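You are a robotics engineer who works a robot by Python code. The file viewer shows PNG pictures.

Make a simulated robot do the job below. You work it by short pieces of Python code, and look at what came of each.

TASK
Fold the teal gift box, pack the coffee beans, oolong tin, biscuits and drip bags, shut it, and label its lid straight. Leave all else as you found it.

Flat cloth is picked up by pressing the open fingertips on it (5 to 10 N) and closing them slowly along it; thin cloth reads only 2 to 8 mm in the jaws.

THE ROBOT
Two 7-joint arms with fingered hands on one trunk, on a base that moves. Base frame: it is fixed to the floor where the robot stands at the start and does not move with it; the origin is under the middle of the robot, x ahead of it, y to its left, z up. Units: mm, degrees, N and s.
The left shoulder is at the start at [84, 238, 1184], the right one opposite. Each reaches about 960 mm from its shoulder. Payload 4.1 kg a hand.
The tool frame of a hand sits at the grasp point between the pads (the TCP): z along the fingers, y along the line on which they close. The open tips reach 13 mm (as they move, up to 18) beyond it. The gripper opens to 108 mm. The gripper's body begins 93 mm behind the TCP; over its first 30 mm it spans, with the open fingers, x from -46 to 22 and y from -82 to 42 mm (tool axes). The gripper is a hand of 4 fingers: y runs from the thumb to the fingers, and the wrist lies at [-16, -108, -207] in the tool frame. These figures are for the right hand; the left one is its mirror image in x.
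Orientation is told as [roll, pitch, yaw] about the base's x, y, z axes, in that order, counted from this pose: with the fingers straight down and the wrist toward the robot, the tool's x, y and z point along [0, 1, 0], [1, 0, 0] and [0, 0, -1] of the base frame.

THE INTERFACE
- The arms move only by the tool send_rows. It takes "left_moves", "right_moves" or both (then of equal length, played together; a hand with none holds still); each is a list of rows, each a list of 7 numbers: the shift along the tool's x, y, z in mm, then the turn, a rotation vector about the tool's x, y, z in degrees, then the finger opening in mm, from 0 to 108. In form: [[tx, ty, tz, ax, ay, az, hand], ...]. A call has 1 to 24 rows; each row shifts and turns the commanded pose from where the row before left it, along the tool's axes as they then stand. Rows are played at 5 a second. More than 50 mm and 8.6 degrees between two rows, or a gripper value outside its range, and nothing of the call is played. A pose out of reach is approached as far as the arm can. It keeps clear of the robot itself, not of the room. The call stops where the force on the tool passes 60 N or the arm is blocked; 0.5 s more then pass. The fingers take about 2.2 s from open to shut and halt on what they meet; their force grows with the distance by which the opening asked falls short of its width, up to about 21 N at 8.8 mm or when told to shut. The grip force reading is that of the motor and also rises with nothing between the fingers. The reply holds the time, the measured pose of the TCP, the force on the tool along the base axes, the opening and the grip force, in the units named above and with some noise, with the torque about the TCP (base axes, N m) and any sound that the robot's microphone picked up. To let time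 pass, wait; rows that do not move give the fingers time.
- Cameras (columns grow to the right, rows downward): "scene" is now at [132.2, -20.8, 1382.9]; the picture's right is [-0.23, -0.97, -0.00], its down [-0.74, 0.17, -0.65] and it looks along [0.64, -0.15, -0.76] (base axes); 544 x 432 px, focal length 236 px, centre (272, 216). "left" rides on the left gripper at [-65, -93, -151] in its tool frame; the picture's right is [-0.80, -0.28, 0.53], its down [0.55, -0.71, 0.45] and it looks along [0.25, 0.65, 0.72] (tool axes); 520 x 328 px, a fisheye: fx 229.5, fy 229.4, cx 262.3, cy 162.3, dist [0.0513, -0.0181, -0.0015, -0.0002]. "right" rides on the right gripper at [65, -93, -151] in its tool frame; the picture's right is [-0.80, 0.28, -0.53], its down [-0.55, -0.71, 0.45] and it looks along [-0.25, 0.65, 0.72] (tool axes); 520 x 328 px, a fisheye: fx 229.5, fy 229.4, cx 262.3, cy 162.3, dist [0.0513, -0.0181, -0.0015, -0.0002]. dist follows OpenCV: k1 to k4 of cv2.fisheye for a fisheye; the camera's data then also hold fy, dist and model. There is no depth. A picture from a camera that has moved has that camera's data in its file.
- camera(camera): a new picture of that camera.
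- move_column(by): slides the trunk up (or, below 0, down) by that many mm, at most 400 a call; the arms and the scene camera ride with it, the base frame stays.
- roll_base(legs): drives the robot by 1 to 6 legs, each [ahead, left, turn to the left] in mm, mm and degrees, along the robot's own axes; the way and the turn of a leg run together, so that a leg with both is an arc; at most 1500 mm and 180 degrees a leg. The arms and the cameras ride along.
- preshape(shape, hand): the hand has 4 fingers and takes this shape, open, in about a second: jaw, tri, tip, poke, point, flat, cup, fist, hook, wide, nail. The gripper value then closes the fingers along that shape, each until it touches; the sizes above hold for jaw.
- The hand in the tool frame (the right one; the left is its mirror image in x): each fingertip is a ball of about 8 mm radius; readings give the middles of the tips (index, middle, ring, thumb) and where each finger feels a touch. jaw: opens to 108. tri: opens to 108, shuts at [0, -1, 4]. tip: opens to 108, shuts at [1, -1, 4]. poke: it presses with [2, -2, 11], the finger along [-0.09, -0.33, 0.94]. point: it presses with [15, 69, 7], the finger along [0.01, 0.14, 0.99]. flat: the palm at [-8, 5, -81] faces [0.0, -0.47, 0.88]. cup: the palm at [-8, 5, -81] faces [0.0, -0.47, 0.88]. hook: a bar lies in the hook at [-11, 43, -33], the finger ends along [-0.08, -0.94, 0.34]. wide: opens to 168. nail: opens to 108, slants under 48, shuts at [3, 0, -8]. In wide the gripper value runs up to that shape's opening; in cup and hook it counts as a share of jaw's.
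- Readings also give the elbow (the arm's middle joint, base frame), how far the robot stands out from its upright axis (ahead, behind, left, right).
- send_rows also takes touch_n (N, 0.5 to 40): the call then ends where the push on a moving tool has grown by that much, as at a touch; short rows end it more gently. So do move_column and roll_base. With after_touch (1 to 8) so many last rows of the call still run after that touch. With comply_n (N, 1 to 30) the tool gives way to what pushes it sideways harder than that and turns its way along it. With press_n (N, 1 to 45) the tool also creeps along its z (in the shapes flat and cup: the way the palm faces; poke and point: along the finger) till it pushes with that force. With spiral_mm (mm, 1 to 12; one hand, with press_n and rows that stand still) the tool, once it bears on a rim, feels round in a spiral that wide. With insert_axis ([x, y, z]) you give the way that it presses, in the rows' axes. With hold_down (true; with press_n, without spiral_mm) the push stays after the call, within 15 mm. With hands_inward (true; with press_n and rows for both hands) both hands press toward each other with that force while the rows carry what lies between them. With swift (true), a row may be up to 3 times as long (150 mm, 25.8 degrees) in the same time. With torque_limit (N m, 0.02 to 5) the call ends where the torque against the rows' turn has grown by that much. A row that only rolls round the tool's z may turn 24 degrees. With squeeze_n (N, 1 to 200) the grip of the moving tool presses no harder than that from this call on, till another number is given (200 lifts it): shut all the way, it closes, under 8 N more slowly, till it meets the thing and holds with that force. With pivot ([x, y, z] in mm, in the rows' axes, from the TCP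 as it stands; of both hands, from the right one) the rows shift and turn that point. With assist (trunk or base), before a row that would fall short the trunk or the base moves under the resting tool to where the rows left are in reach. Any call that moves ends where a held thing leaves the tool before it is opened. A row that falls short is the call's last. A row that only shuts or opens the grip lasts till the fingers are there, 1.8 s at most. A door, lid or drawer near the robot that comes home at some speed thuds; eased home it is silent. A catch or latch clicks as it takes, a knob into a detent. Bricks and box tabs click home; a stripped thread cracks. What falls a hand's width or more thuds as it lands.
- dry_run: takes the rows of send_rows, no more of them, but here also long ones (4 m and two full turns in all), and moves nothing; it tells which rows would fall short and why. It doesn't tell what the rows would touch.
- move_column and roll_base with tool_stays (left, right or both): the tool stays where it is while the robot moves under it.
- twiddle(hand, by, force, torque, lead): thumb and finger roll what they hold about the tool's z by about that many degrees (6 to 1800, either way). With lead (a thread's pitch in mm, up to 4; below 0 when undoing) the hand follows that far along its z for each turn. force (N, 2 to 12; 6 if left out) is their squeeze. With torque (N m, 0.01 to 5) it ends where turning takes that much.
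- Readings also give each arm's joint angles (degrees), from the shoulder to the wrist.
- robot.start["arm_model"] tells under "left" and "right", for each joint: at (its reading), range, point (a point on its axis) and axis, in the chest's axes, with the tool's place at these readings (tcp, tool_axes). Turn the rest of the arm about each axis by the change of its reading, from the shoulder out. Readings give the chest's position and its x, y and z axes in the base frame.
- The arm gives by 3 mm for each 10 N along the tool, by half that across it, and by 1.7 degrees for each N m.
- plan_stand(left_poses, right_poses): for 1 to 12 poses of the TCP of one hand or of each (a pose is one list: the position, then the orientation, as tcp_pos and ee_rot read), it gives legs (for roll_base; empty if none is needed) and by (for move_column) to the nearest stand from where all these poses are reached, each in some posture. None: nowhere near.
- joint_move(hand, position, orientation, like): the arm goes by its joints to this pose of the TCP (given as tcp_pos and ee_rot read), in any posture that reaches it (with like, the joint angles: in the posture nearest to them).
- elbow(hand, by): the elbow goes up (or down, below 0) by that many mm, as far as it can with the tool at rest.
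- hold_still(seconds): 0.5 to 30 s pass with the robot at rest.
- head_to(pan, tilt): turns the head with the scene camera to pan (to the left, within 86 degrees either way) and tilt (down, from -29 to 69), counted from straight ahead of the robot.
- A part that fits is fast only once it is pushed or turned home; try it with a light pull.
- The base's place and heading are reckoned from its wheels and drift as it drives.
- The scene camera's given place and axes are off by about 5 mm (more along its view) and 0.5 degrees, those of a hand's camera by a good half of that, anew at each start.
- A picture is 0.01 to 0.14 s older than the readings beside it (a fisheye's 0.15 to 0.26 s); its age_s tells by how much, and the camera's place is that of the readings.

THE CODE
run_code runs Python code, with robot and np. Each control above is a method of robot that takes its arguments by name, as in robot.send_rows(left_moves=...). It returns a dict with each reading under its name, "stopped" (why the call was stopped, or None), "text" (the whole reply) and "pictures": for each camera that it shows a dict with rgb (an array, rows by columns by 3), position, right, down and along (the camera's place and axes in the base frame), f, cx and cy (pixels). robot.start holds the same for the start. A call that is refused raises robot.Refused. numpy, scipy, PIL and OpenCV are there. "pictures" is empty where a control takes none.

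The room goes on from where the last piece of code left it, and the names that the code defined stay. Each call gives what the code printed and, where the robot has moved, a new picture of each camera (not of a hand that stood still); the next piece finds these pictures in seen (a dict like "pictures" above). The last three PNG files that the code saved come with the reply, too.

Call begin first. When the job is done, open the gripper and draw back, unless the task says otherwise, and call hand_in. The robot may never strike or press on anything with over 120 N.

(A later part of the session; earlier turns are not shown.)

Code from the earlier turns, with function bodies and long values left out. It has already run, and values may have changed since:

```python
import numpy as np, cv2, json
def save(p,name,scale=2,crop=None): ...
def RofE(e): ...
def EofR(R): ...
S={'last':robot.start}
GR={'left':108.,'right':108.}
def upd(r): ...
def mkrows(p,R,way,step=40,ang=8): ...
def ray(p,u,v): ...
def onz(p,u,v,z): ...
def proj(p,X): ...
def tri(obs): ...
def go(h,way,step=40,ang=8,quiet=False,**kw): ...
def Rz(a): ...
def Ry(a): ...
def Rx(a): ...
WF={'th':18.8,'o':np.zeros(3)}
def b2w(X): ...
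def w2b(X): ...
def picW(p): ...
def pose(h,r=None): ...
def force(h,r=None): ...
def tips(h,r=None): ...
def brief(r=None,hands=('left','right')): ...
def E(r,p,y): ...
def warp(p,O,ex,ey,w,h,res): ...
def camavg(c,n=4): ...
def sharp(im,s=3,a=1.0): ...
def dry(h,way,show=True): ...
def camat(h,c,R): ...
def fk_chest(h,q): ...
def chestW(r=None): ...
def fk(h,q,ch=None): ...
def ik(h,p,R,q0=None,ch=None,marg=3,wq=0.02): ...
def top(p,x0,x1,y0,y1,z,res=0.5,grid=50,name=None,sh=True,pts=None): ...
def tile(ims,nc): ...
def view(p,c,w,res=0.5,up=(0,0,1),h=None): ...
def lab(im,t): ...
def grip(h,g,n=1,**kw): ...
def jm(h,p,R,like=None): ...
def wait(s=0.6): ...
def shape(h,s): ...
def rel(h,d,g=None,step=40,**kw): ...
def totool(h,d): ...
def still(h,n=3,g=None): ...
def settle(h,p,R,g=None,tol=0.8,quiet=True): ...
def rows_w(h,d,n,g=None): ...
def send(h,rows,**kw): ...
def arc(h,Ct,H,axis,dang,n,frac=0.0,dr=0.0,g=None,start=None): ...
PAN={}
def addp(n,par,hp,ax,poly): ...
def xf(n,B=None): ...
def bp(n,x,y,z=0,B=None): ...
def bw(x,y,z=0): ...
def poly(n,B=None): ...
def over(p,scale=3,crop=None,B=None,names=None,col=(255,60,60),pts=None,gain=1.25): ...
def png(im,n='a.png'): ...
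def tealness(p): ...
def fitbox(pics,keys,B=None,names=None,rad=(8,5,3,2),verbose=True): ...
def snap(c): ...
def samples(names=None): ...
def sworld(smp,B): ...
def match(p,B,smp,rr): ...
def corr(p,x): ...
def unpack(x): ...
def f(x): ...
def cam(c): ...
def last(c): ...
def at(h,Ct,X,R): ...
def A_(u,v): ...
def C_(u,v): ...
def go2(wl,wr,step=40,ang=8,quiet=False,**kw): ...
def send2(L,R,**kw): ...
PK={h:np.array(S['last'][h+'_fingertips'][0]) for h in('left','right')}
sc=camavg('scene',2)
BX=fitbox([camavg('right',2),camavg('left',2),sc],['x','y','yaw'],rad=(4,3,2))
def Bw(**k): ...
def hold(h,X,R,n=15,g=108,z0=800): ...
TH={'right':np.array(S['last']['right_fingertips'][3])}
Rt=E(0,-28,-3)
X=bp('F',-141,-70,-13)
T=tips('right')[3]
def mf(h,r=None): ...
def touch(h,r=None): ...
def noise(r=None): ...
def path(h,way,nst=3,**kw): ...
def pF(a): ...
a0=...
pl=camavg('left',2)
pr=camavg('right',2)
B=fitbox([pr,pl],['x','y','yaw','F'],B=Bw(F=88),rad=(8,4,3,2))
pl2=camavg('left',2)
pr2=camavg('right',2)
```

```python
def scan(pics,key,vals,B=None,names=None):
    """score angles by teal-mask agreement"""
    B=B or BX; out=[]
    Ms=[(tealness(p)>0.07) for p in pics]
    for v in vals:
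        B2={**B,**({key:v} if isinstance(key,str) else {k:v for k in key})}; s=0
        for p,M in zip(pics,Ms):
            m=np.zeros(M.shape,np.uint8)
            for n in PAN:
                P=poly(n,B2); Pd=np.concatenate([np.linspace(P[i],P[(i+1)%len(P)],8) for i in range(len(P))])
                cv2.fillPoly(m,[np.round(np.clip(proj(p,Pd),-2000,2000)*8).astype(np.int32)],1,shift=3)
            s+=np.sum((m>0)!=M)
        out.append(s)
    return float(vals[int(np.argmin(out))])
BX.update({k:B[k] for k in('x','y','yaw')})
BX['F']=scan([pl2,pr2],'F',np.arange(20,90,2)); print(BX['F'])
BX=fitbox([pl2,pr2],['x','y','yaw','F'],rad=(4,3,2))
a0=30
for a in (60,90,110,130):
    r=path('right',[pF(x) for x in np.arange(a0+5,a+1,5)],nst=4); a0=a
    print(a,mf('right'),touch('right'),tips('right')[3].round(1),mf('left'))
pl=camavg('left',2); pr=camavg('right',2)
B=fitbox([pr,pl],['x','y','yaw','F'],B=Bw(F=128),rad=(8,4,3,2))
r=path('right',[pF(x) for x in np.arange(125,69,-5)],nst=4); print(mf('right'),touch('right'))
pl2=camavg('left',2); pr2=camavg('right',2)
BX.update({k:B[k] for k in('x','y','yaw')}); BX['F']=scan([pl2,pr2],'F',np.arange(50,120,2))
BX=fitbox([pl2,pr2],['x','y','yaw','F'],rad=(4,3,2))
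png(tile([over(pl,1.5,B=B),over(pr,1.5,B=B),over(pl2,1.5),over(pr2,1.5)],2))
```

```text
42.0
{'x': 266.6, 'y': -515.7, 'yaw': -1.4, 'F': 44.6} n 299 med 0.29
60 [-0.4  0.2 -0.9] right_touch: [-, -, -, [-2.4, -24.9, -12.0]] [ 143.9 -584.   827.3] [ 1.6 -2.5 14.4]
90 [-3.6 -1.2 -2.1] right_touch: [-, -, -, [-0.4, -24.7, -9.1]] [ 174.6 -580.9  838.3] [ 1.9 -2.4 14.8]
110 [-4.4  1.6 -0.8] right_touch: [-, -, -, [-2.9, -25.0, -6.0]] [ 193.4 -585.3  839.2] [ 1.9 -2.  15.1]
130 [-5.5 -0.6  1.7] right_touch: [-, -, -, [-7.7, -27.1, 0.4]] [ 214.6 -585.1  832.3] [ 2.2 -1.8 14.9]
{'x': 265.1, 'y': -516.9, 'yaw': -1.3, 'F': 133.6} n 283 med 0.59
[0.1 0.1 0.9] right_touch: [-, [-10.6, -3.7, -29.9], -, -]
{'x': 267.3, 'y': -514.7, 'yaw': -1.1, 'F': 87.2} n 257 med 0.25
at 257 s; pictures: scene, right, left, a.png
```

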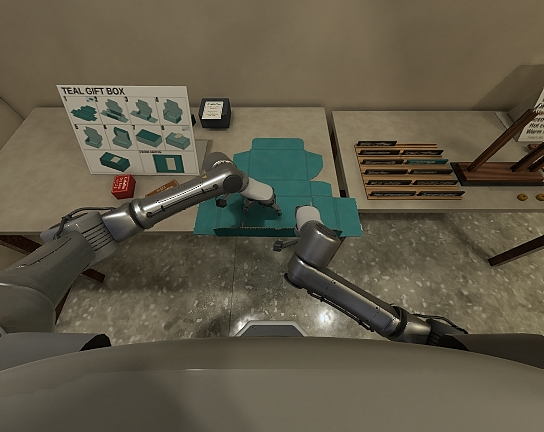

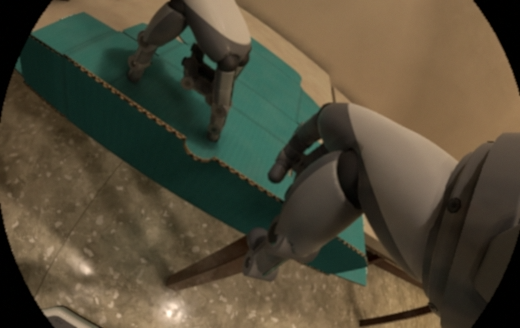

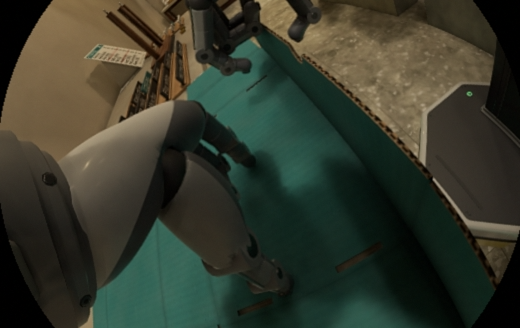

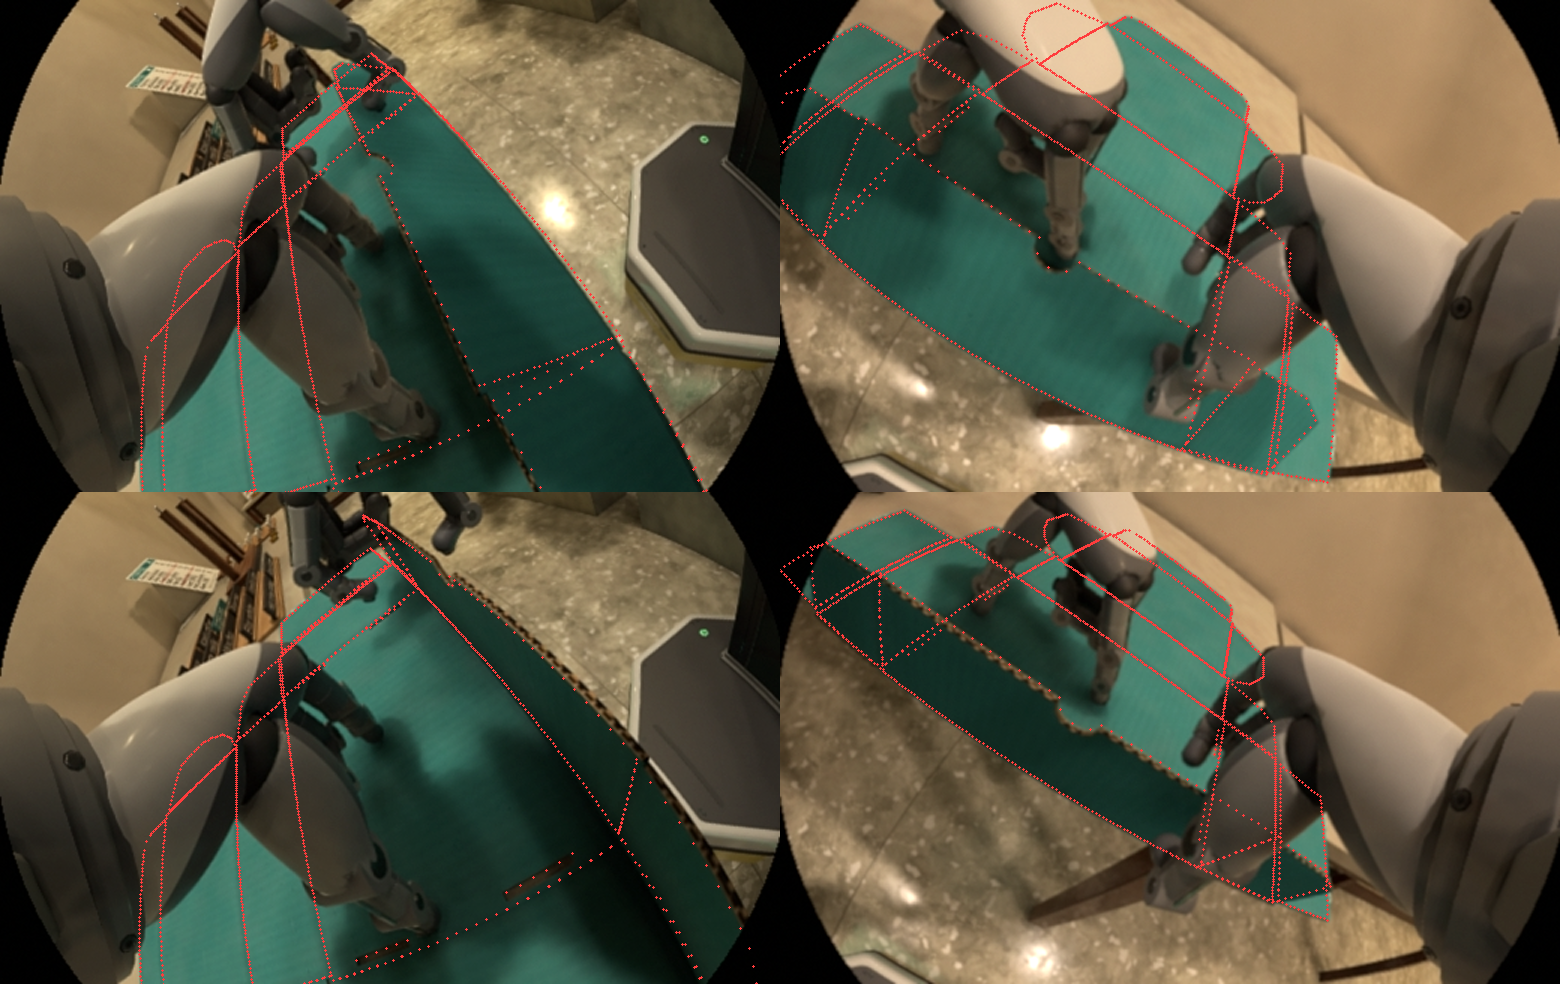

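```python
r=rel('right',[-6,0,-2],quiet=True)
p,R=pose('right')
r=go('right',[(p+[10,0,40],R,46),(p+[10,0,90],E(0,0,-3),46),((330,-800,950),E(0,0,-10),46)])
wait(0.6); pr=camavg('right',2); sc=camavg('scene',2)
BX=fitbox([camavg('left',2),pr,sc],['x','y','yaw','F'],rad=(4,3,2))
ims=[]
for z in (760,740):
    ims+= [top(p_,250,650,-950,-700,z,0.7,50) for p_ in (sc,pr)]
png(tile(ims,4))
```

```text
t 262.8 stopped None
  right [ 329.2 -798.6  950.6] [  0.2  -0.2 -10. ] F [-0.6  0.1  0. ] w 46.7 gf 0.0 nail elb [ -55. -924. 1004.]
   > left_touch: [[-3.6, 60.7, 10.4], -, -, [5.1, -66.2, 8.4]]
{'x': 266.4, 'y': -515.5, 'yaw': -1.1, 'F': 85.9} n 522 med 0.49
at 264 s; pictures: scene, right, a.png
```

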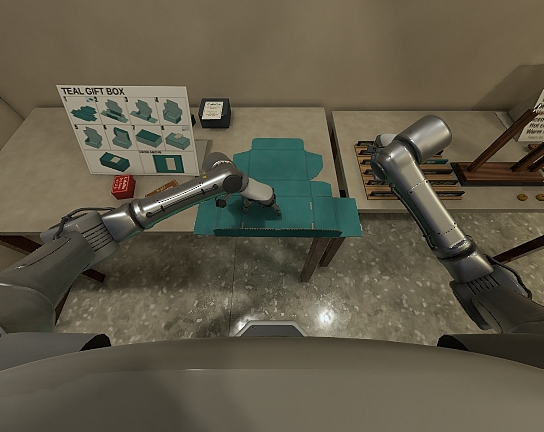

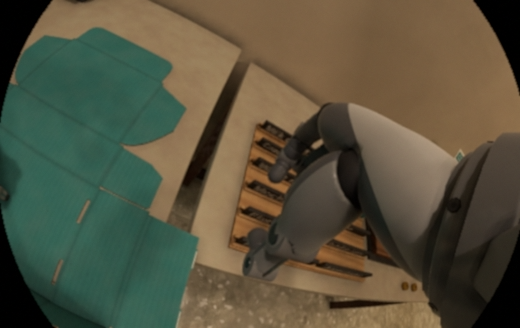

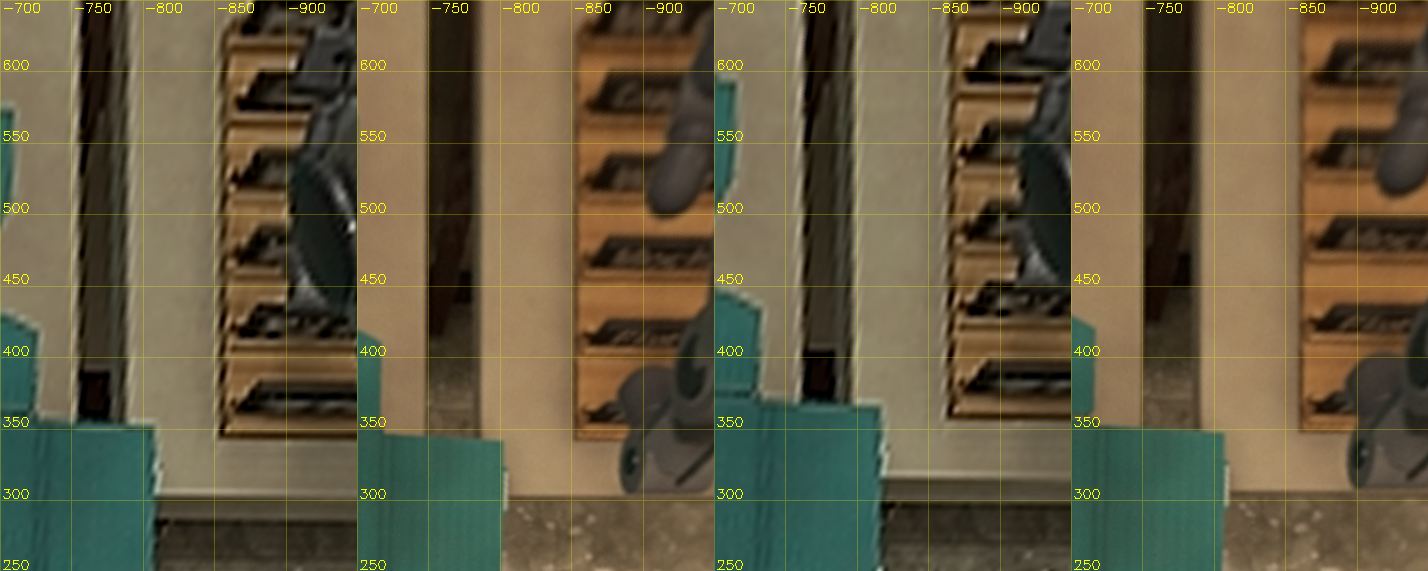

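```python
shape('right','poke'); wait(1.0)
def pE(h,pan,a,yaw,hz=56,r=52,off=-9.5):
    sx=-1 if pan[1]=='F' else 1; sy=1 if pan[2]=='L' else -1
    R=E(0,0,yaw); return (at(h,PK[h],bp(pan,sx*(81+hz),sy*(121.5+r),off,Bw(**{pan:a})),R),R,108)
w0=pE('right','eFR',0,10,off=-24)
r=go('right',[(w0[0]+[30,-30,70],w0[1],108),(w0[0]+[0,0,50],w0[1],108),w0],quiet=True); settle('right',*w0)
print(S['last']['right_joint angles'])
a0=-10
for a in (20,50,90,130):
    r=path('right',[pE('right','eFR',x,10+0.62*x) for x in np.arange(a0+10,a+1,10)],nst=3); a0=a
    print(a,mf('right'),touch('right'),mf('left'))
    if a==50: p50=camavg('left',1)
pl=camavg('left',2); pr=camavg('right',2)
png(tile([over(p50,1.5,B=Bw(eFR=50)),over(pl,1.5,B=Bw(eFR=130)),over(pr,1.5,B=Bw(eFR=130))],2))
```

```text
[-5.1, 30.7, -37.8, 130.9, -0.7, -76.2, 37.1]
20 [-1.1 -0.3 -0. ] right_touch: [[2.3, 11.3, -7.1], -, -, -] [ 0.8 -1.1 14.3]
50 [-4.9 -2.5  1.8] right_touch: [[-3.2, 0.5, 10.4], -, -, -] [ 0.4  0.6 16.1]
90 [-0.9 -1.2  3.1] right_touch: [[-3.0, 9.4, 12.2], -, -, -] [ 2.8  0.3 15.4]
130 [-2.  -0.6  2.1] right_touch: [[-4.4, 6.6, 11.1], -, -, -] [ 2.1  1.2 15.9]
at 283 s; pictures: scene, right, a.png
```

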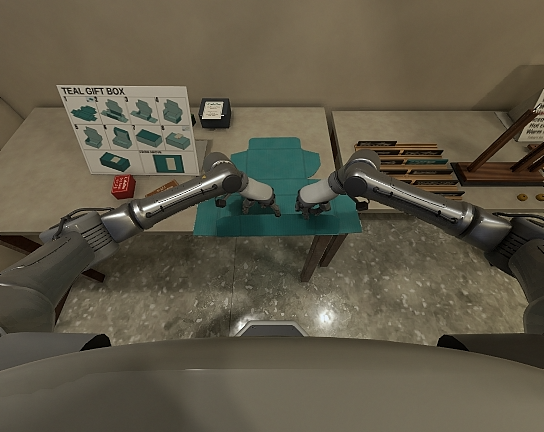

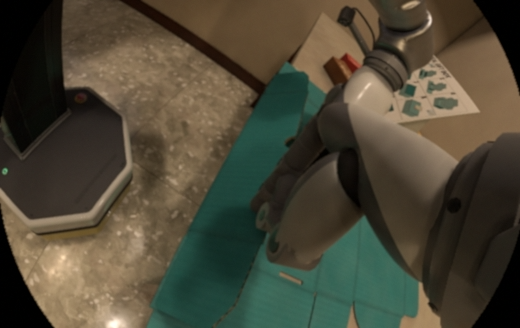

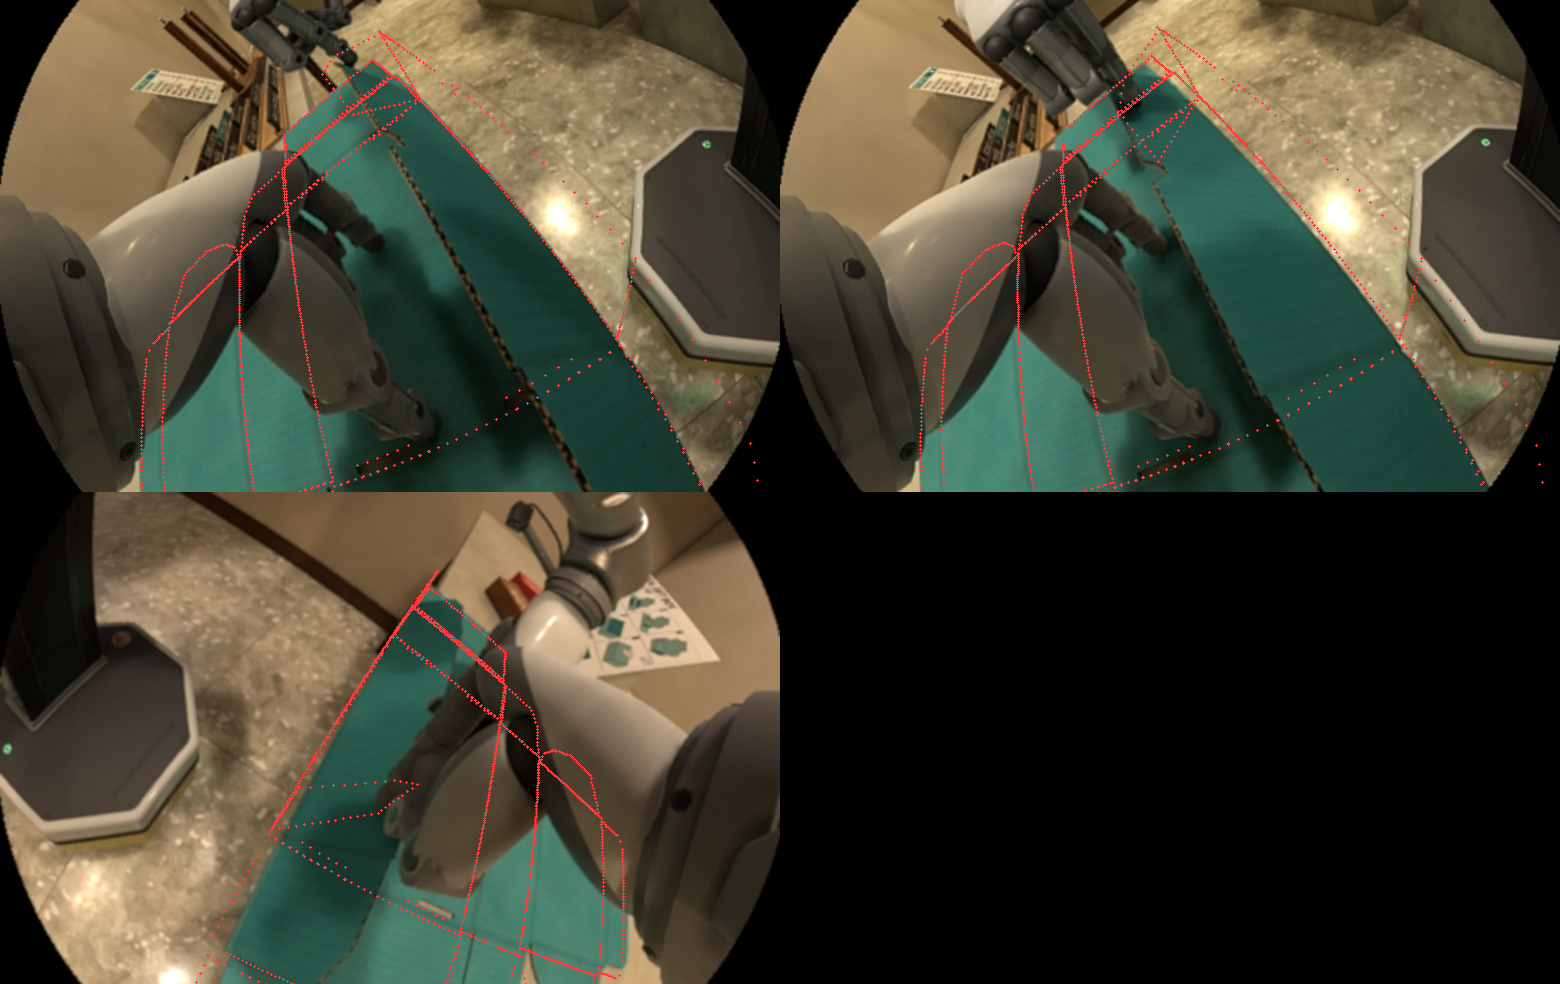

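```python
r=rel('right',[-10,0,45],step=8,quiet=True)
r=go('right',[((260,-720,950),E(0,0,40),108)])
wait(0.6); pl=camavg('left',2); pr=camavg('right',2); sc=camavg('scene',2)
BX['F']=scan([pl,pr],'F',np.arange(70,120,2))
BX=fitbox([pl,pr,sc],['x','y','yaw','F','eFR','eFL'],rad=(8,4,3,2))
png(tile([over(pl,1.5),over(pr,1.5)],2))
```

```text
t 288.2 stopped None
  right [ 259.  -720.9  949.9] [ 0.5  0.  39.7] F [ 0.2 -0.6 -0.2] w 0.0 gf 0.0 poke elb [  -65. -1029.  1108.]
   > left_touch: [[-2.9, 58.1, 11.4], -, -, [4.5, -65.0, 8.7]]
{'x': 272.2, 'y': -515.4, 'yaw': 0.8, 'F': 102.0, 'eFR': -0.7, 'eFL': -1.5} n 637 med 0.5
at 289 s; pictures: scene, right, a.png
```

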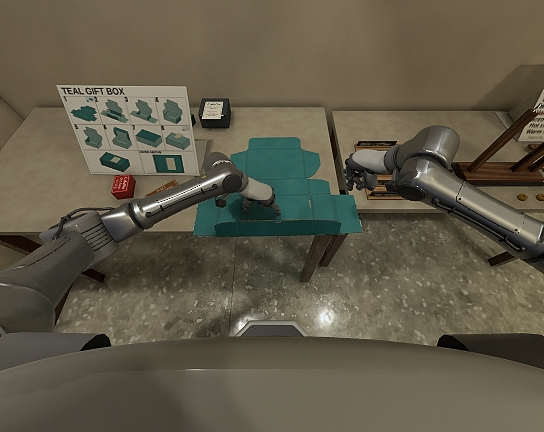

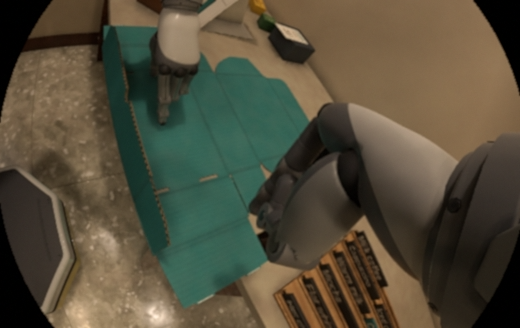

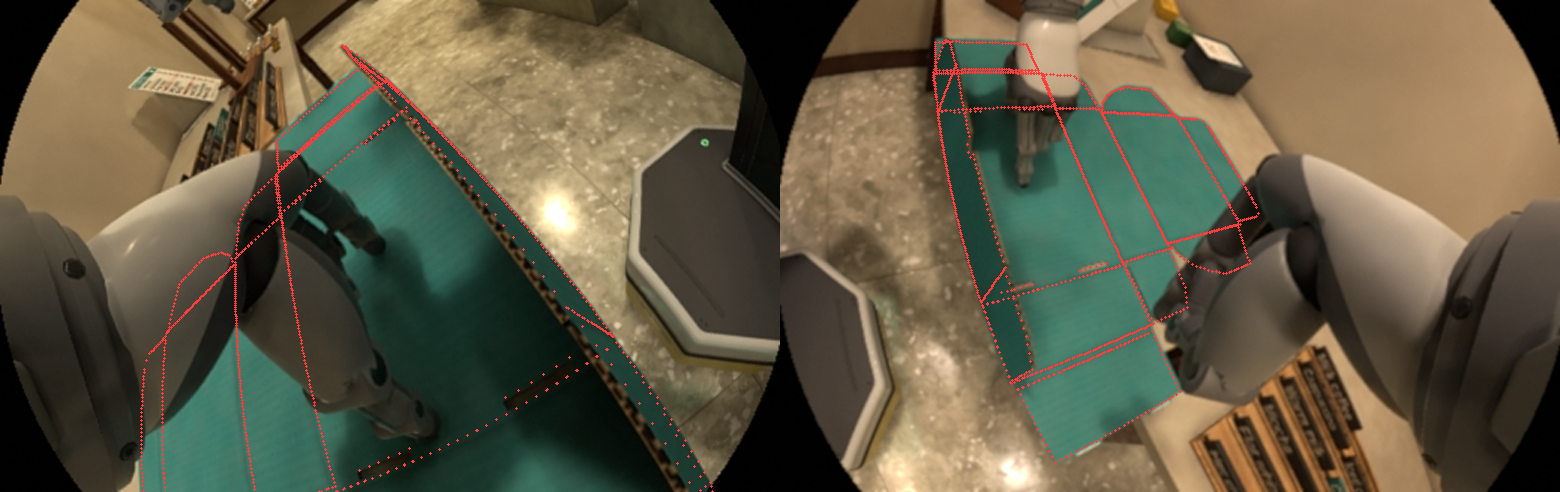

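```python
shape('right','tip'); grip('right',42); wait(0.6)
FT={'right':np.array(S['last']['right_fingertips'])}; print(FT)
def frame2(h,Xi,Xt,zdir,ft=None):
    """tool pose that puts index at Xi, thumb toward Xt, tool z near zdir"""
    ft=FT[h] if ft is None else ft
    a=ft[0]-ft[3]; A=np.array(Xi)-np.array(Xt)
    def fr(a,z):
        y=a/np.linalg.norm(a); z=np.array(z,float); z=z-y*(z@y); z/=np.linalg.norm(z); return np.stack([np.cross(y,z),y,z],1)
    R=fr(A,zdir)@fr(a,[0,0,1]).T
    return (np.array(Xi)+np.array(Xt))/2-R@((ft[0]+ft[3])/2),R
def pEar(h,pan,phi,wall,g,hz=57,r=40,oi=9.5,ot=-9.5,swap=False,lean=1.0):
    """index inside the wall, thumb outside the ear (swap: the other way round)"""
    W=pan[1]; sx=-1 if W=='F' else 1; sy=1 if pan[2]=='L' else -1
    B=Bw(**{pan:phi,W:wall}); d=np.linalg.norm(FT[h][0]-FT[h][3])
    Xt=bp(pan,sx*(81+hz),sy*(121.5+r),ot,B); Rw,tw=xf(W,B); l=Rw.T@(Xt-tw)
    yi=l[1]-sy*np.sqrt(d*d-(l[2]-oi)**2); Xi=bp(W,sx*(81+hz),yi,oi,B)
    zd=lean*(Rw@np.array([-sx,0,0.]))+(1-lean)*np.array([0,0,-1.])
    p,R=frame2(h,Xt,Xi,zd) if swap else frame2(h,Xi,Xt,zd)
    return p,R,g
w0=pEar('right','eFR',0,102,42,oi=15,ot=-15,lean=0.5)
print(w0[0],EofR(w0[1]))
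ws=[pEar('right','eFR',a,78,42) for a in (0,45,90,135)]
for w_ in ws: print(w_[0],EofR(w_[1]))
up=w0[1]@[0,0,-1]
dry('right',[(w0[0]+up*45,w0[1],42),w0]+ws)
```

```text
{'right': array([[  0. ,  29.3,   4.7],
       [-10.8,  -4.6, -50.8],
       [-27.2,  -9. , -59. ],
       [ -2. , -29.1,   3. ]])}
[ 204.39 -652.21  841.17] [ 5.01  4.64 58.33]
[ 179.31 -650.37  840.81] [-11.2   -5.89  70.58]
[ 194.49 -644.75  844.05] [-11.76   0.43 100.84]
[ 203.4  -623.09  846.  ] [-10.4    4.24 120.01]
[ 200.46 -590.61  845.47] [-10.92   3.2  114.52]
every row is in reach
right fingertips at the last pose, as now bent (base frame): [[362.0, -474.0, 840.0], [382.0, -495.0, 898.0], [395.0, -488.0, 910.0], [403.0, -514.0, 845.0]]
at 295 s; pictures: scene, right
```

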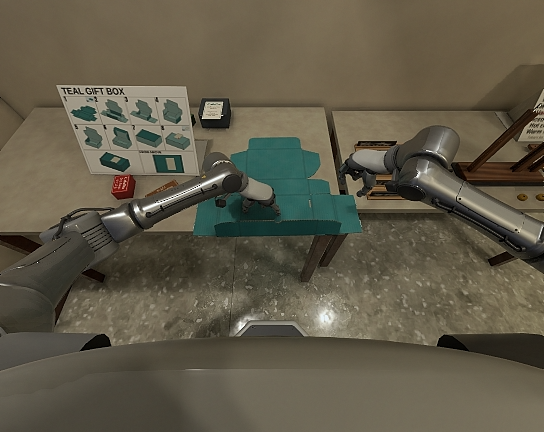

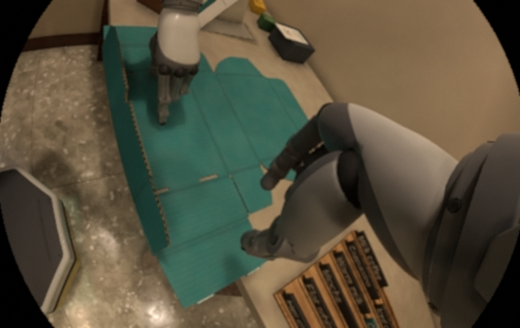

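```python
w0=pEar('right','eFR',0,102,42,oi=17,ot=-17,lean=1); up=w0[1]@[0,0,-1]
r=go('right',[(w0[0]+up*45,w0[1],42)],quiet=True); settle('right',w0[0]+up*35,w0[1])
r=path('right',[w0]); print(mf('right'),touch('right'))
r=path('right',[pEar('right','eFR',0,x,42,oi=10,ot=-13) for x in (95,87,78)]); print(mf('right'),touch('right'))
p0=camavg('right',1)
for a in (15,30,45):
    r=path('right',[pEar('right','eFR',a,78,42)]); print(a,mf('right'),touch('right'),mf('left'))
pl=camavg('left',2); pr=camavg('right',2); B=Bw(eFR=45,F=78)
png(tile([over(p0,1.5,B=Bw(F=78)),over(pl,1.5,B=B),over(pr,1.5,B=B)],2))
```

```text
[ 0.3 -0.2 -0. ] None
[1.3 0.  0.7] right_touch: [[7.0, 27.4, 3.1], -, -, -]
15 [0.4 0.6 0.4] right_touch: [[7.1, 33.2, -14.8], -, -, [-8.2, -21.4, 3.0]] [ 0.3  0.9 14.6]
30 [ 0.7 -0.5 -0.9] right_touch: [[6.1, 36.1, -16.7], -, -, [-8.4, -24.5, 2.6]] [ 0.3  0.6 14.7]
45 [ 0.6 -1.   0.9] right_touch: [[4.8, 36.9, -17.4], -, -, [-8.2, -22.4, 3.1]] [ 0.1  0.8 14.7]
at 311 s; pictures: scene, right, a.png
```

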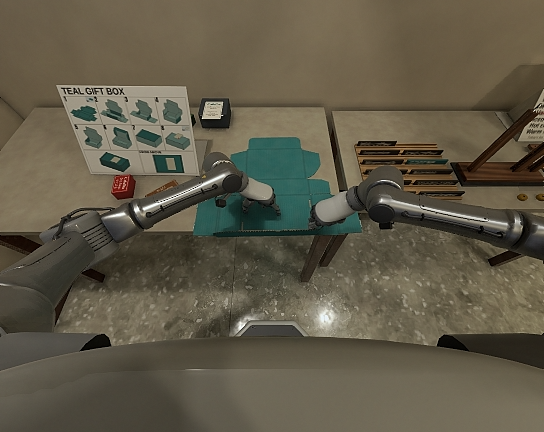

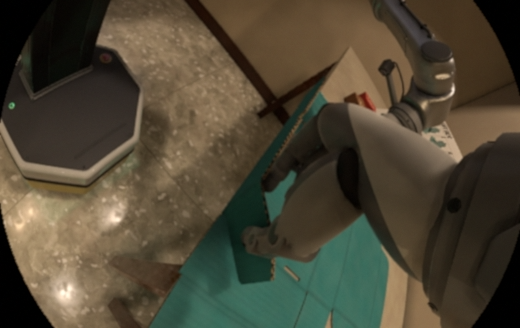

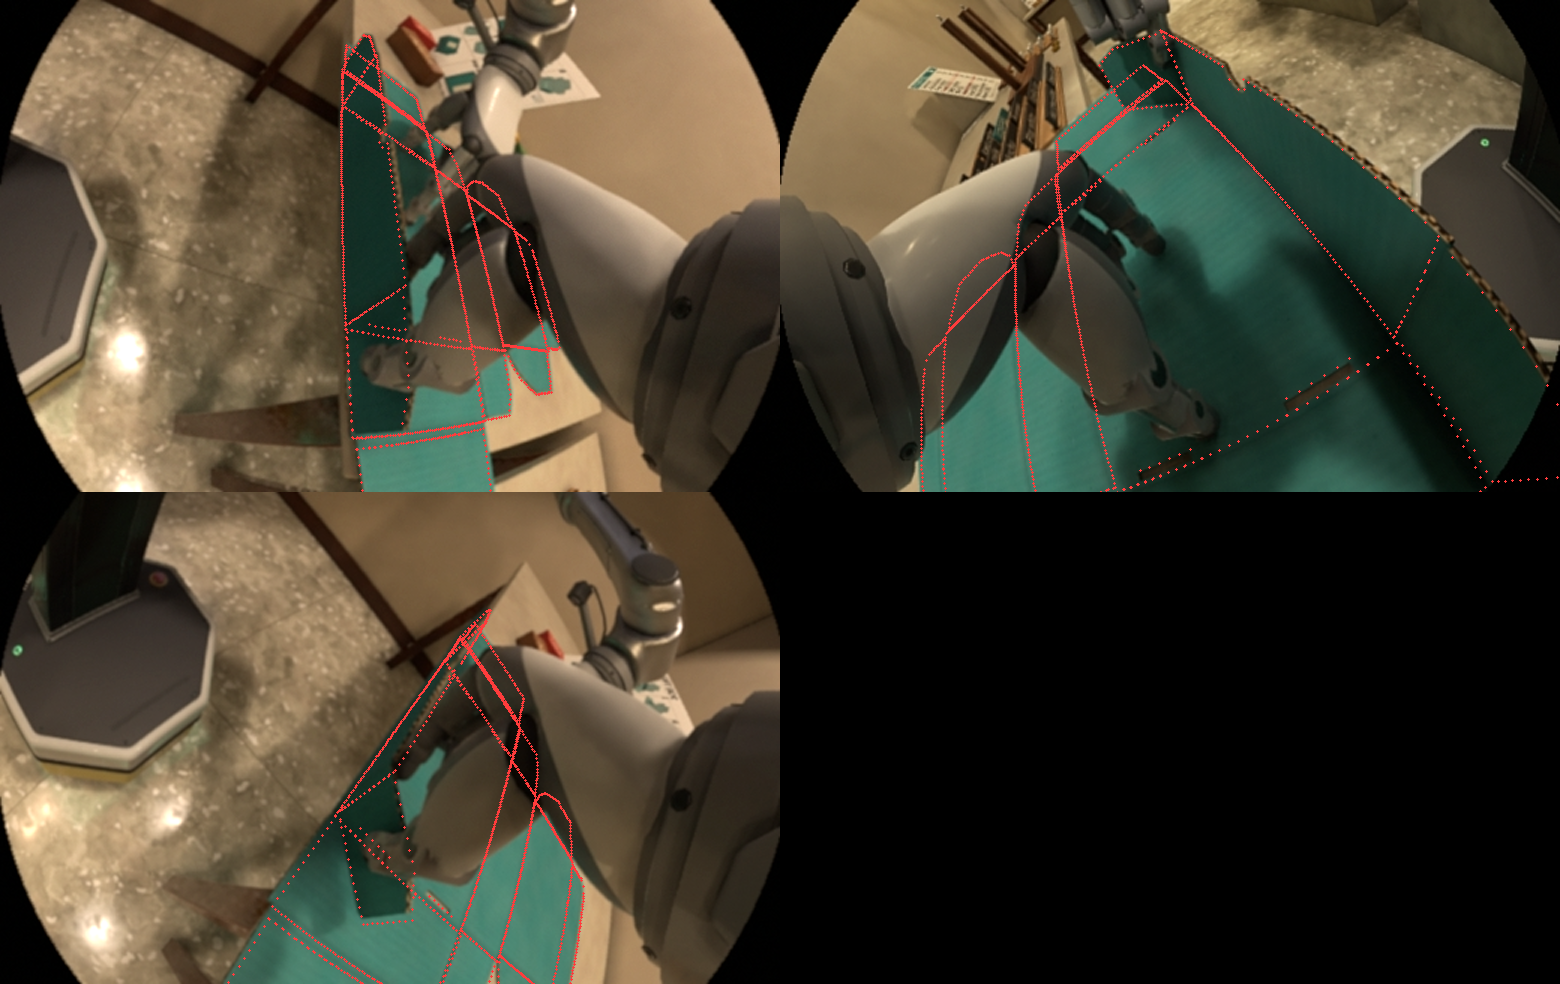

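```python
for a0,a in ((45,90),(90,135)):
    r=path('right',[pEar('right','eFR',x,78,42) for x in np.arange(a0+9,a+1,9)]); print(a,mf('right'),touch('right'),mf('left'))
pl=camavg('left',2); pr=camavg('right',2); B=Bw(eFR=135,F=78)
wE=[pEar('right','eFR',x,wl,42) for x,wl in ((125,80),(112,82),(100,85),(88,88),(78,91))]
r=path('right',wE); print(mf('right'),touch('right'))
r=rel('right',[0,0,45],step=10,quiet=True)
r=go('right',[((240,-680,930),E(0,0,60),42)],quiet=True)
wait(0.6); pl2=camavg('left',2); pr2=camavg('right',2); BX.update(F=91,eFR=90)
png(tile([over(pl,1.5,B=B),over(pr,1.5,B=B),over(pl2,1.5),over(pr2,1.5)],2))
```

```text
90 [ 0.7 -1.5 -0.2] right_touch: [[4.2, 37.3, -18.0], -, -, [-4.9, -19.5, 2.2]] [-0.4  1.1 14.8]
135 [ 0.8 -1.6  0.6] right_touch: [-, -, -, [0.1, -20.2, 3.0]] [ 0.2  2.1 14.6]
[ 0.1  0.1 -0.1] None
at 325 s; pictures: scene, right, a.png
```

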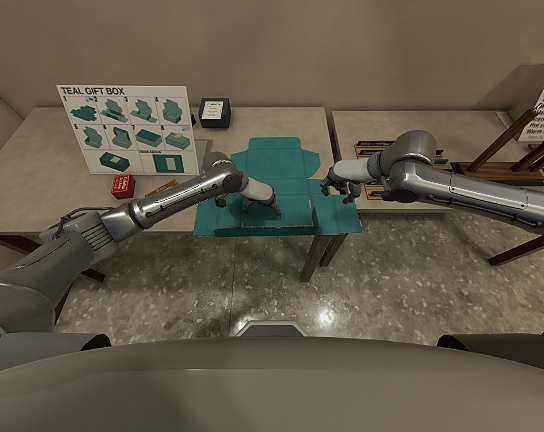

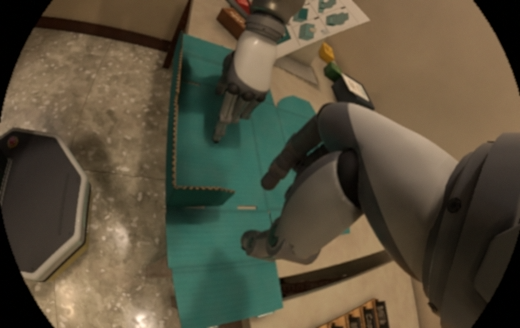

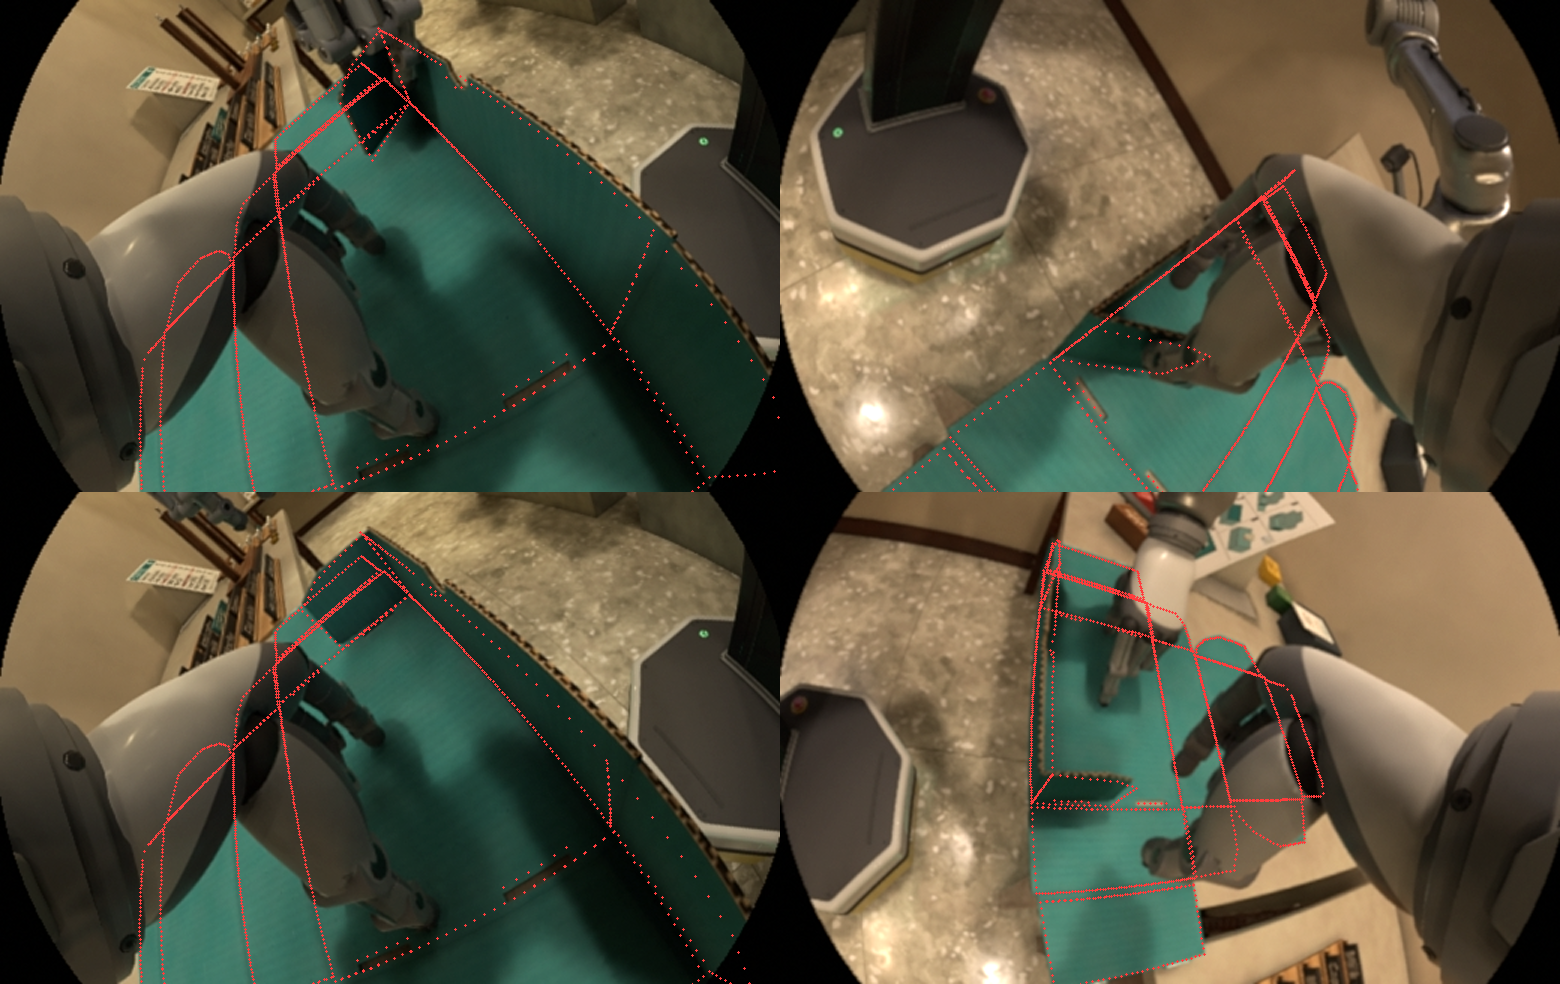

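```python
BX['F']=85
BX=fitbox([pl2,pr2,camavg('scene',2)],['x','y','yaw','F','eFL'],rad=(6,4,3,2)); BX['eFR']=93
png(over(pr2,6,(150,130,300,250)),'a.png')
r=rel('left',[0,0,100],quiet=True)
r=go('left',[((270,-340,930),E(0,0,-60),42)],quiet=True)
grip('right',108)
hold('right',bw(5,-40),E(0,0,92))
wait(0.5); FT['left']=np.array(S['last']['left_fingertips']); print(FT['left'])
pl=camavg('left',2); pr=camavg('right',2)
BX=fitbox([pl,pr],['x','y','yaw','F','eFL'],rad=(4,3,2))
png(tile([over(pl,1.5),over(pr,1.5)],2),'b.png')
```

```text
{'x': 270.8, 'y': -515.0, 'yaw': 0.8, 'F': 88.4, 'eFL': -1.4} n 485 med 0.48
t 339.6 stopped None
  right [ 275.2 -555.   792.1] [-0.1 -0.1 91.6] F [-2.5 -2.5 15.9] w 103.9 gf 0.0 tip elb [  76. -910. 1102.]
   > right_touch: [[0.6, 61.6, 7.6], -, -, [-5.8, -67.1, 8.0]]
[[  0.6  27.6   3.6]
 [  9.2  -4.2 -51. ]
 [ 26.6  -7.4 -59.7]
 [  1.9 -29.1   3. ]]
{'x': 274.3, 'y': -515.0, 'yaw': 1.1, 'F': 85.6, 'eFL': -0.3} n 331 med 0.35
at 340 s; pictures: scene, right, left, a.png, b.png
```

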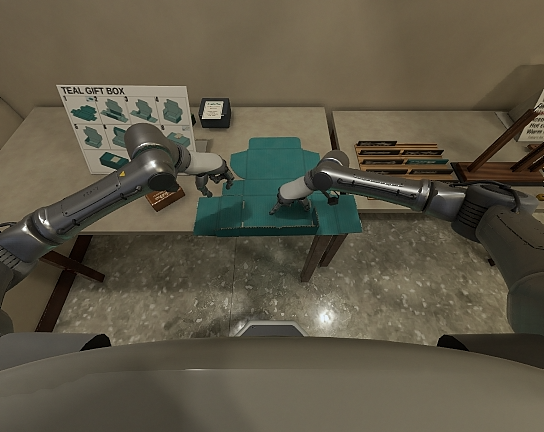

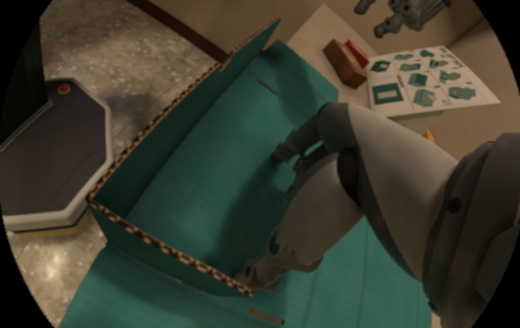

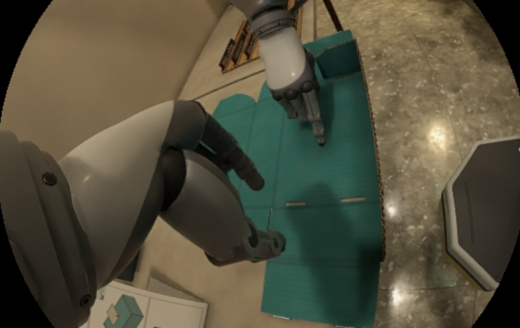

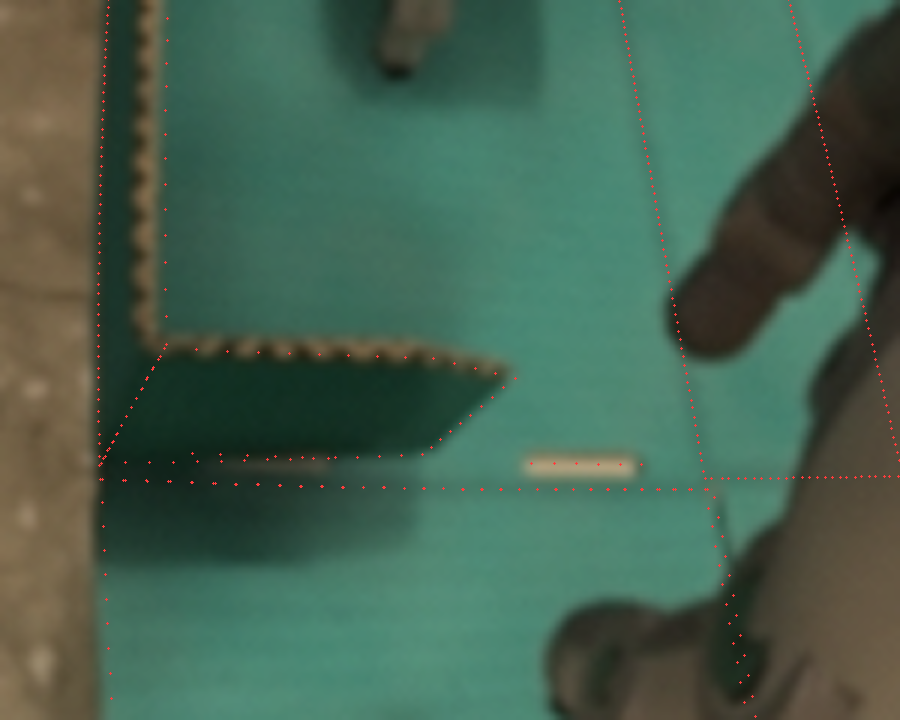

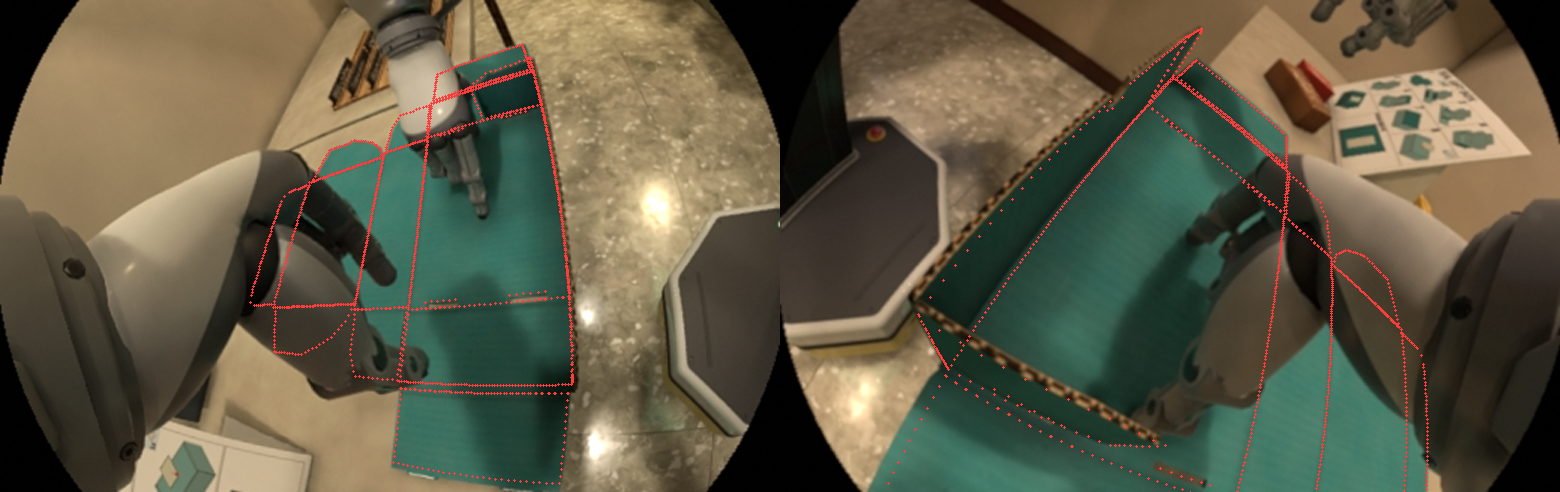

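```python
BX.update(x=272.5,y=-515,yaw=0.9,F=84,eFL=0)
w0=pEar('left','eFL',0,84,42,oi=17,ot=-17,lean=1); up=w0[1]@[0,0,-1]
t=dry('left',[(w0[0]+up*45,w0[1],42),w0]+[pEar('left','eFL',a,80,42) for a in (0,45,90,133)])
assert 'every row' in t
r=go('left',[(w0[0]+up*45,w0[1],42)],quiet=True); settle('left',w0[0]+up*35,w0[1])
r=path('left',[w0]); print(mf('left'),touch('left'))
r=path('left',[pEar('left','eFL',0,80,42,oi=10,ot=-13)]); print(mf('left'),touch('left'))
for a0,a in ((0,45),(45,90),(88,133)):
    r=path('left',[pEar('left','eFL',x,80,42) for x in np.arange(a0+9,a+1,9)]); print(a,mf('left'),touch('left'),mf('right'))
pl=camavg('left',1); pr=camavg('right',1); B=Bw(eFL=133,F=80)
r=path('left',[pEar('left','eFL',x,wl,42) for x,wl in ((122,82),(110,84),(98,86),(88,88),(78,90))]); print(mf('left'),touch('left'))
r=rel('left',[0,0,45],step=10,quiet=True)
r=go('left',[((240,-350,930),E(0,0,-60),42)],quiet=True)
wait(0.6); pl2=camavg('left',2); pr2=camavg('right',2); BX.update(F=84,eFL=90)
png(tile([over(pl,1.5,B=B),over(pr,1.5,B=B),over(pl2,1.5),over(pr2,1.5)],2))
```

```text
every row is in reach
left fingertips at the last pose, as now bent (base frame): [[330.0, -378.0, 840.0], [333.0, -350.0, 898.0], [350.0, -350.0, 910.0], [338.0, -322.0, 845.0]]
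[ 0.3 -0.1 -0.1] None
[0.7 0.1 0.2] left_touch: [[-5.8, 26.0, 3.6], -, -, -]
45 [0.6 2.  1. ] left_touch: [[-7.8, 38.3, -14.2], -, -, [8.6, -24.4, 3.0]] [-2.3 -3.4 15.8]
90 [0.8 1.6 0.3] left_touch: [[-6.1, 38.0, -17.6], -, -, [5.2, -21.9, 3.3]] [-1.6 -3.4 15.6]
133 [0.8 1.6 0.2] left_touch: [[-4.6, 37.6, -18.4], -, -, [0.1, -21.5, 2.7]] [-1.8 -3.4 15.4]
[ 0.2  0.1 -0.1] None
at 361 s; pictures: scene, left, a.png
```

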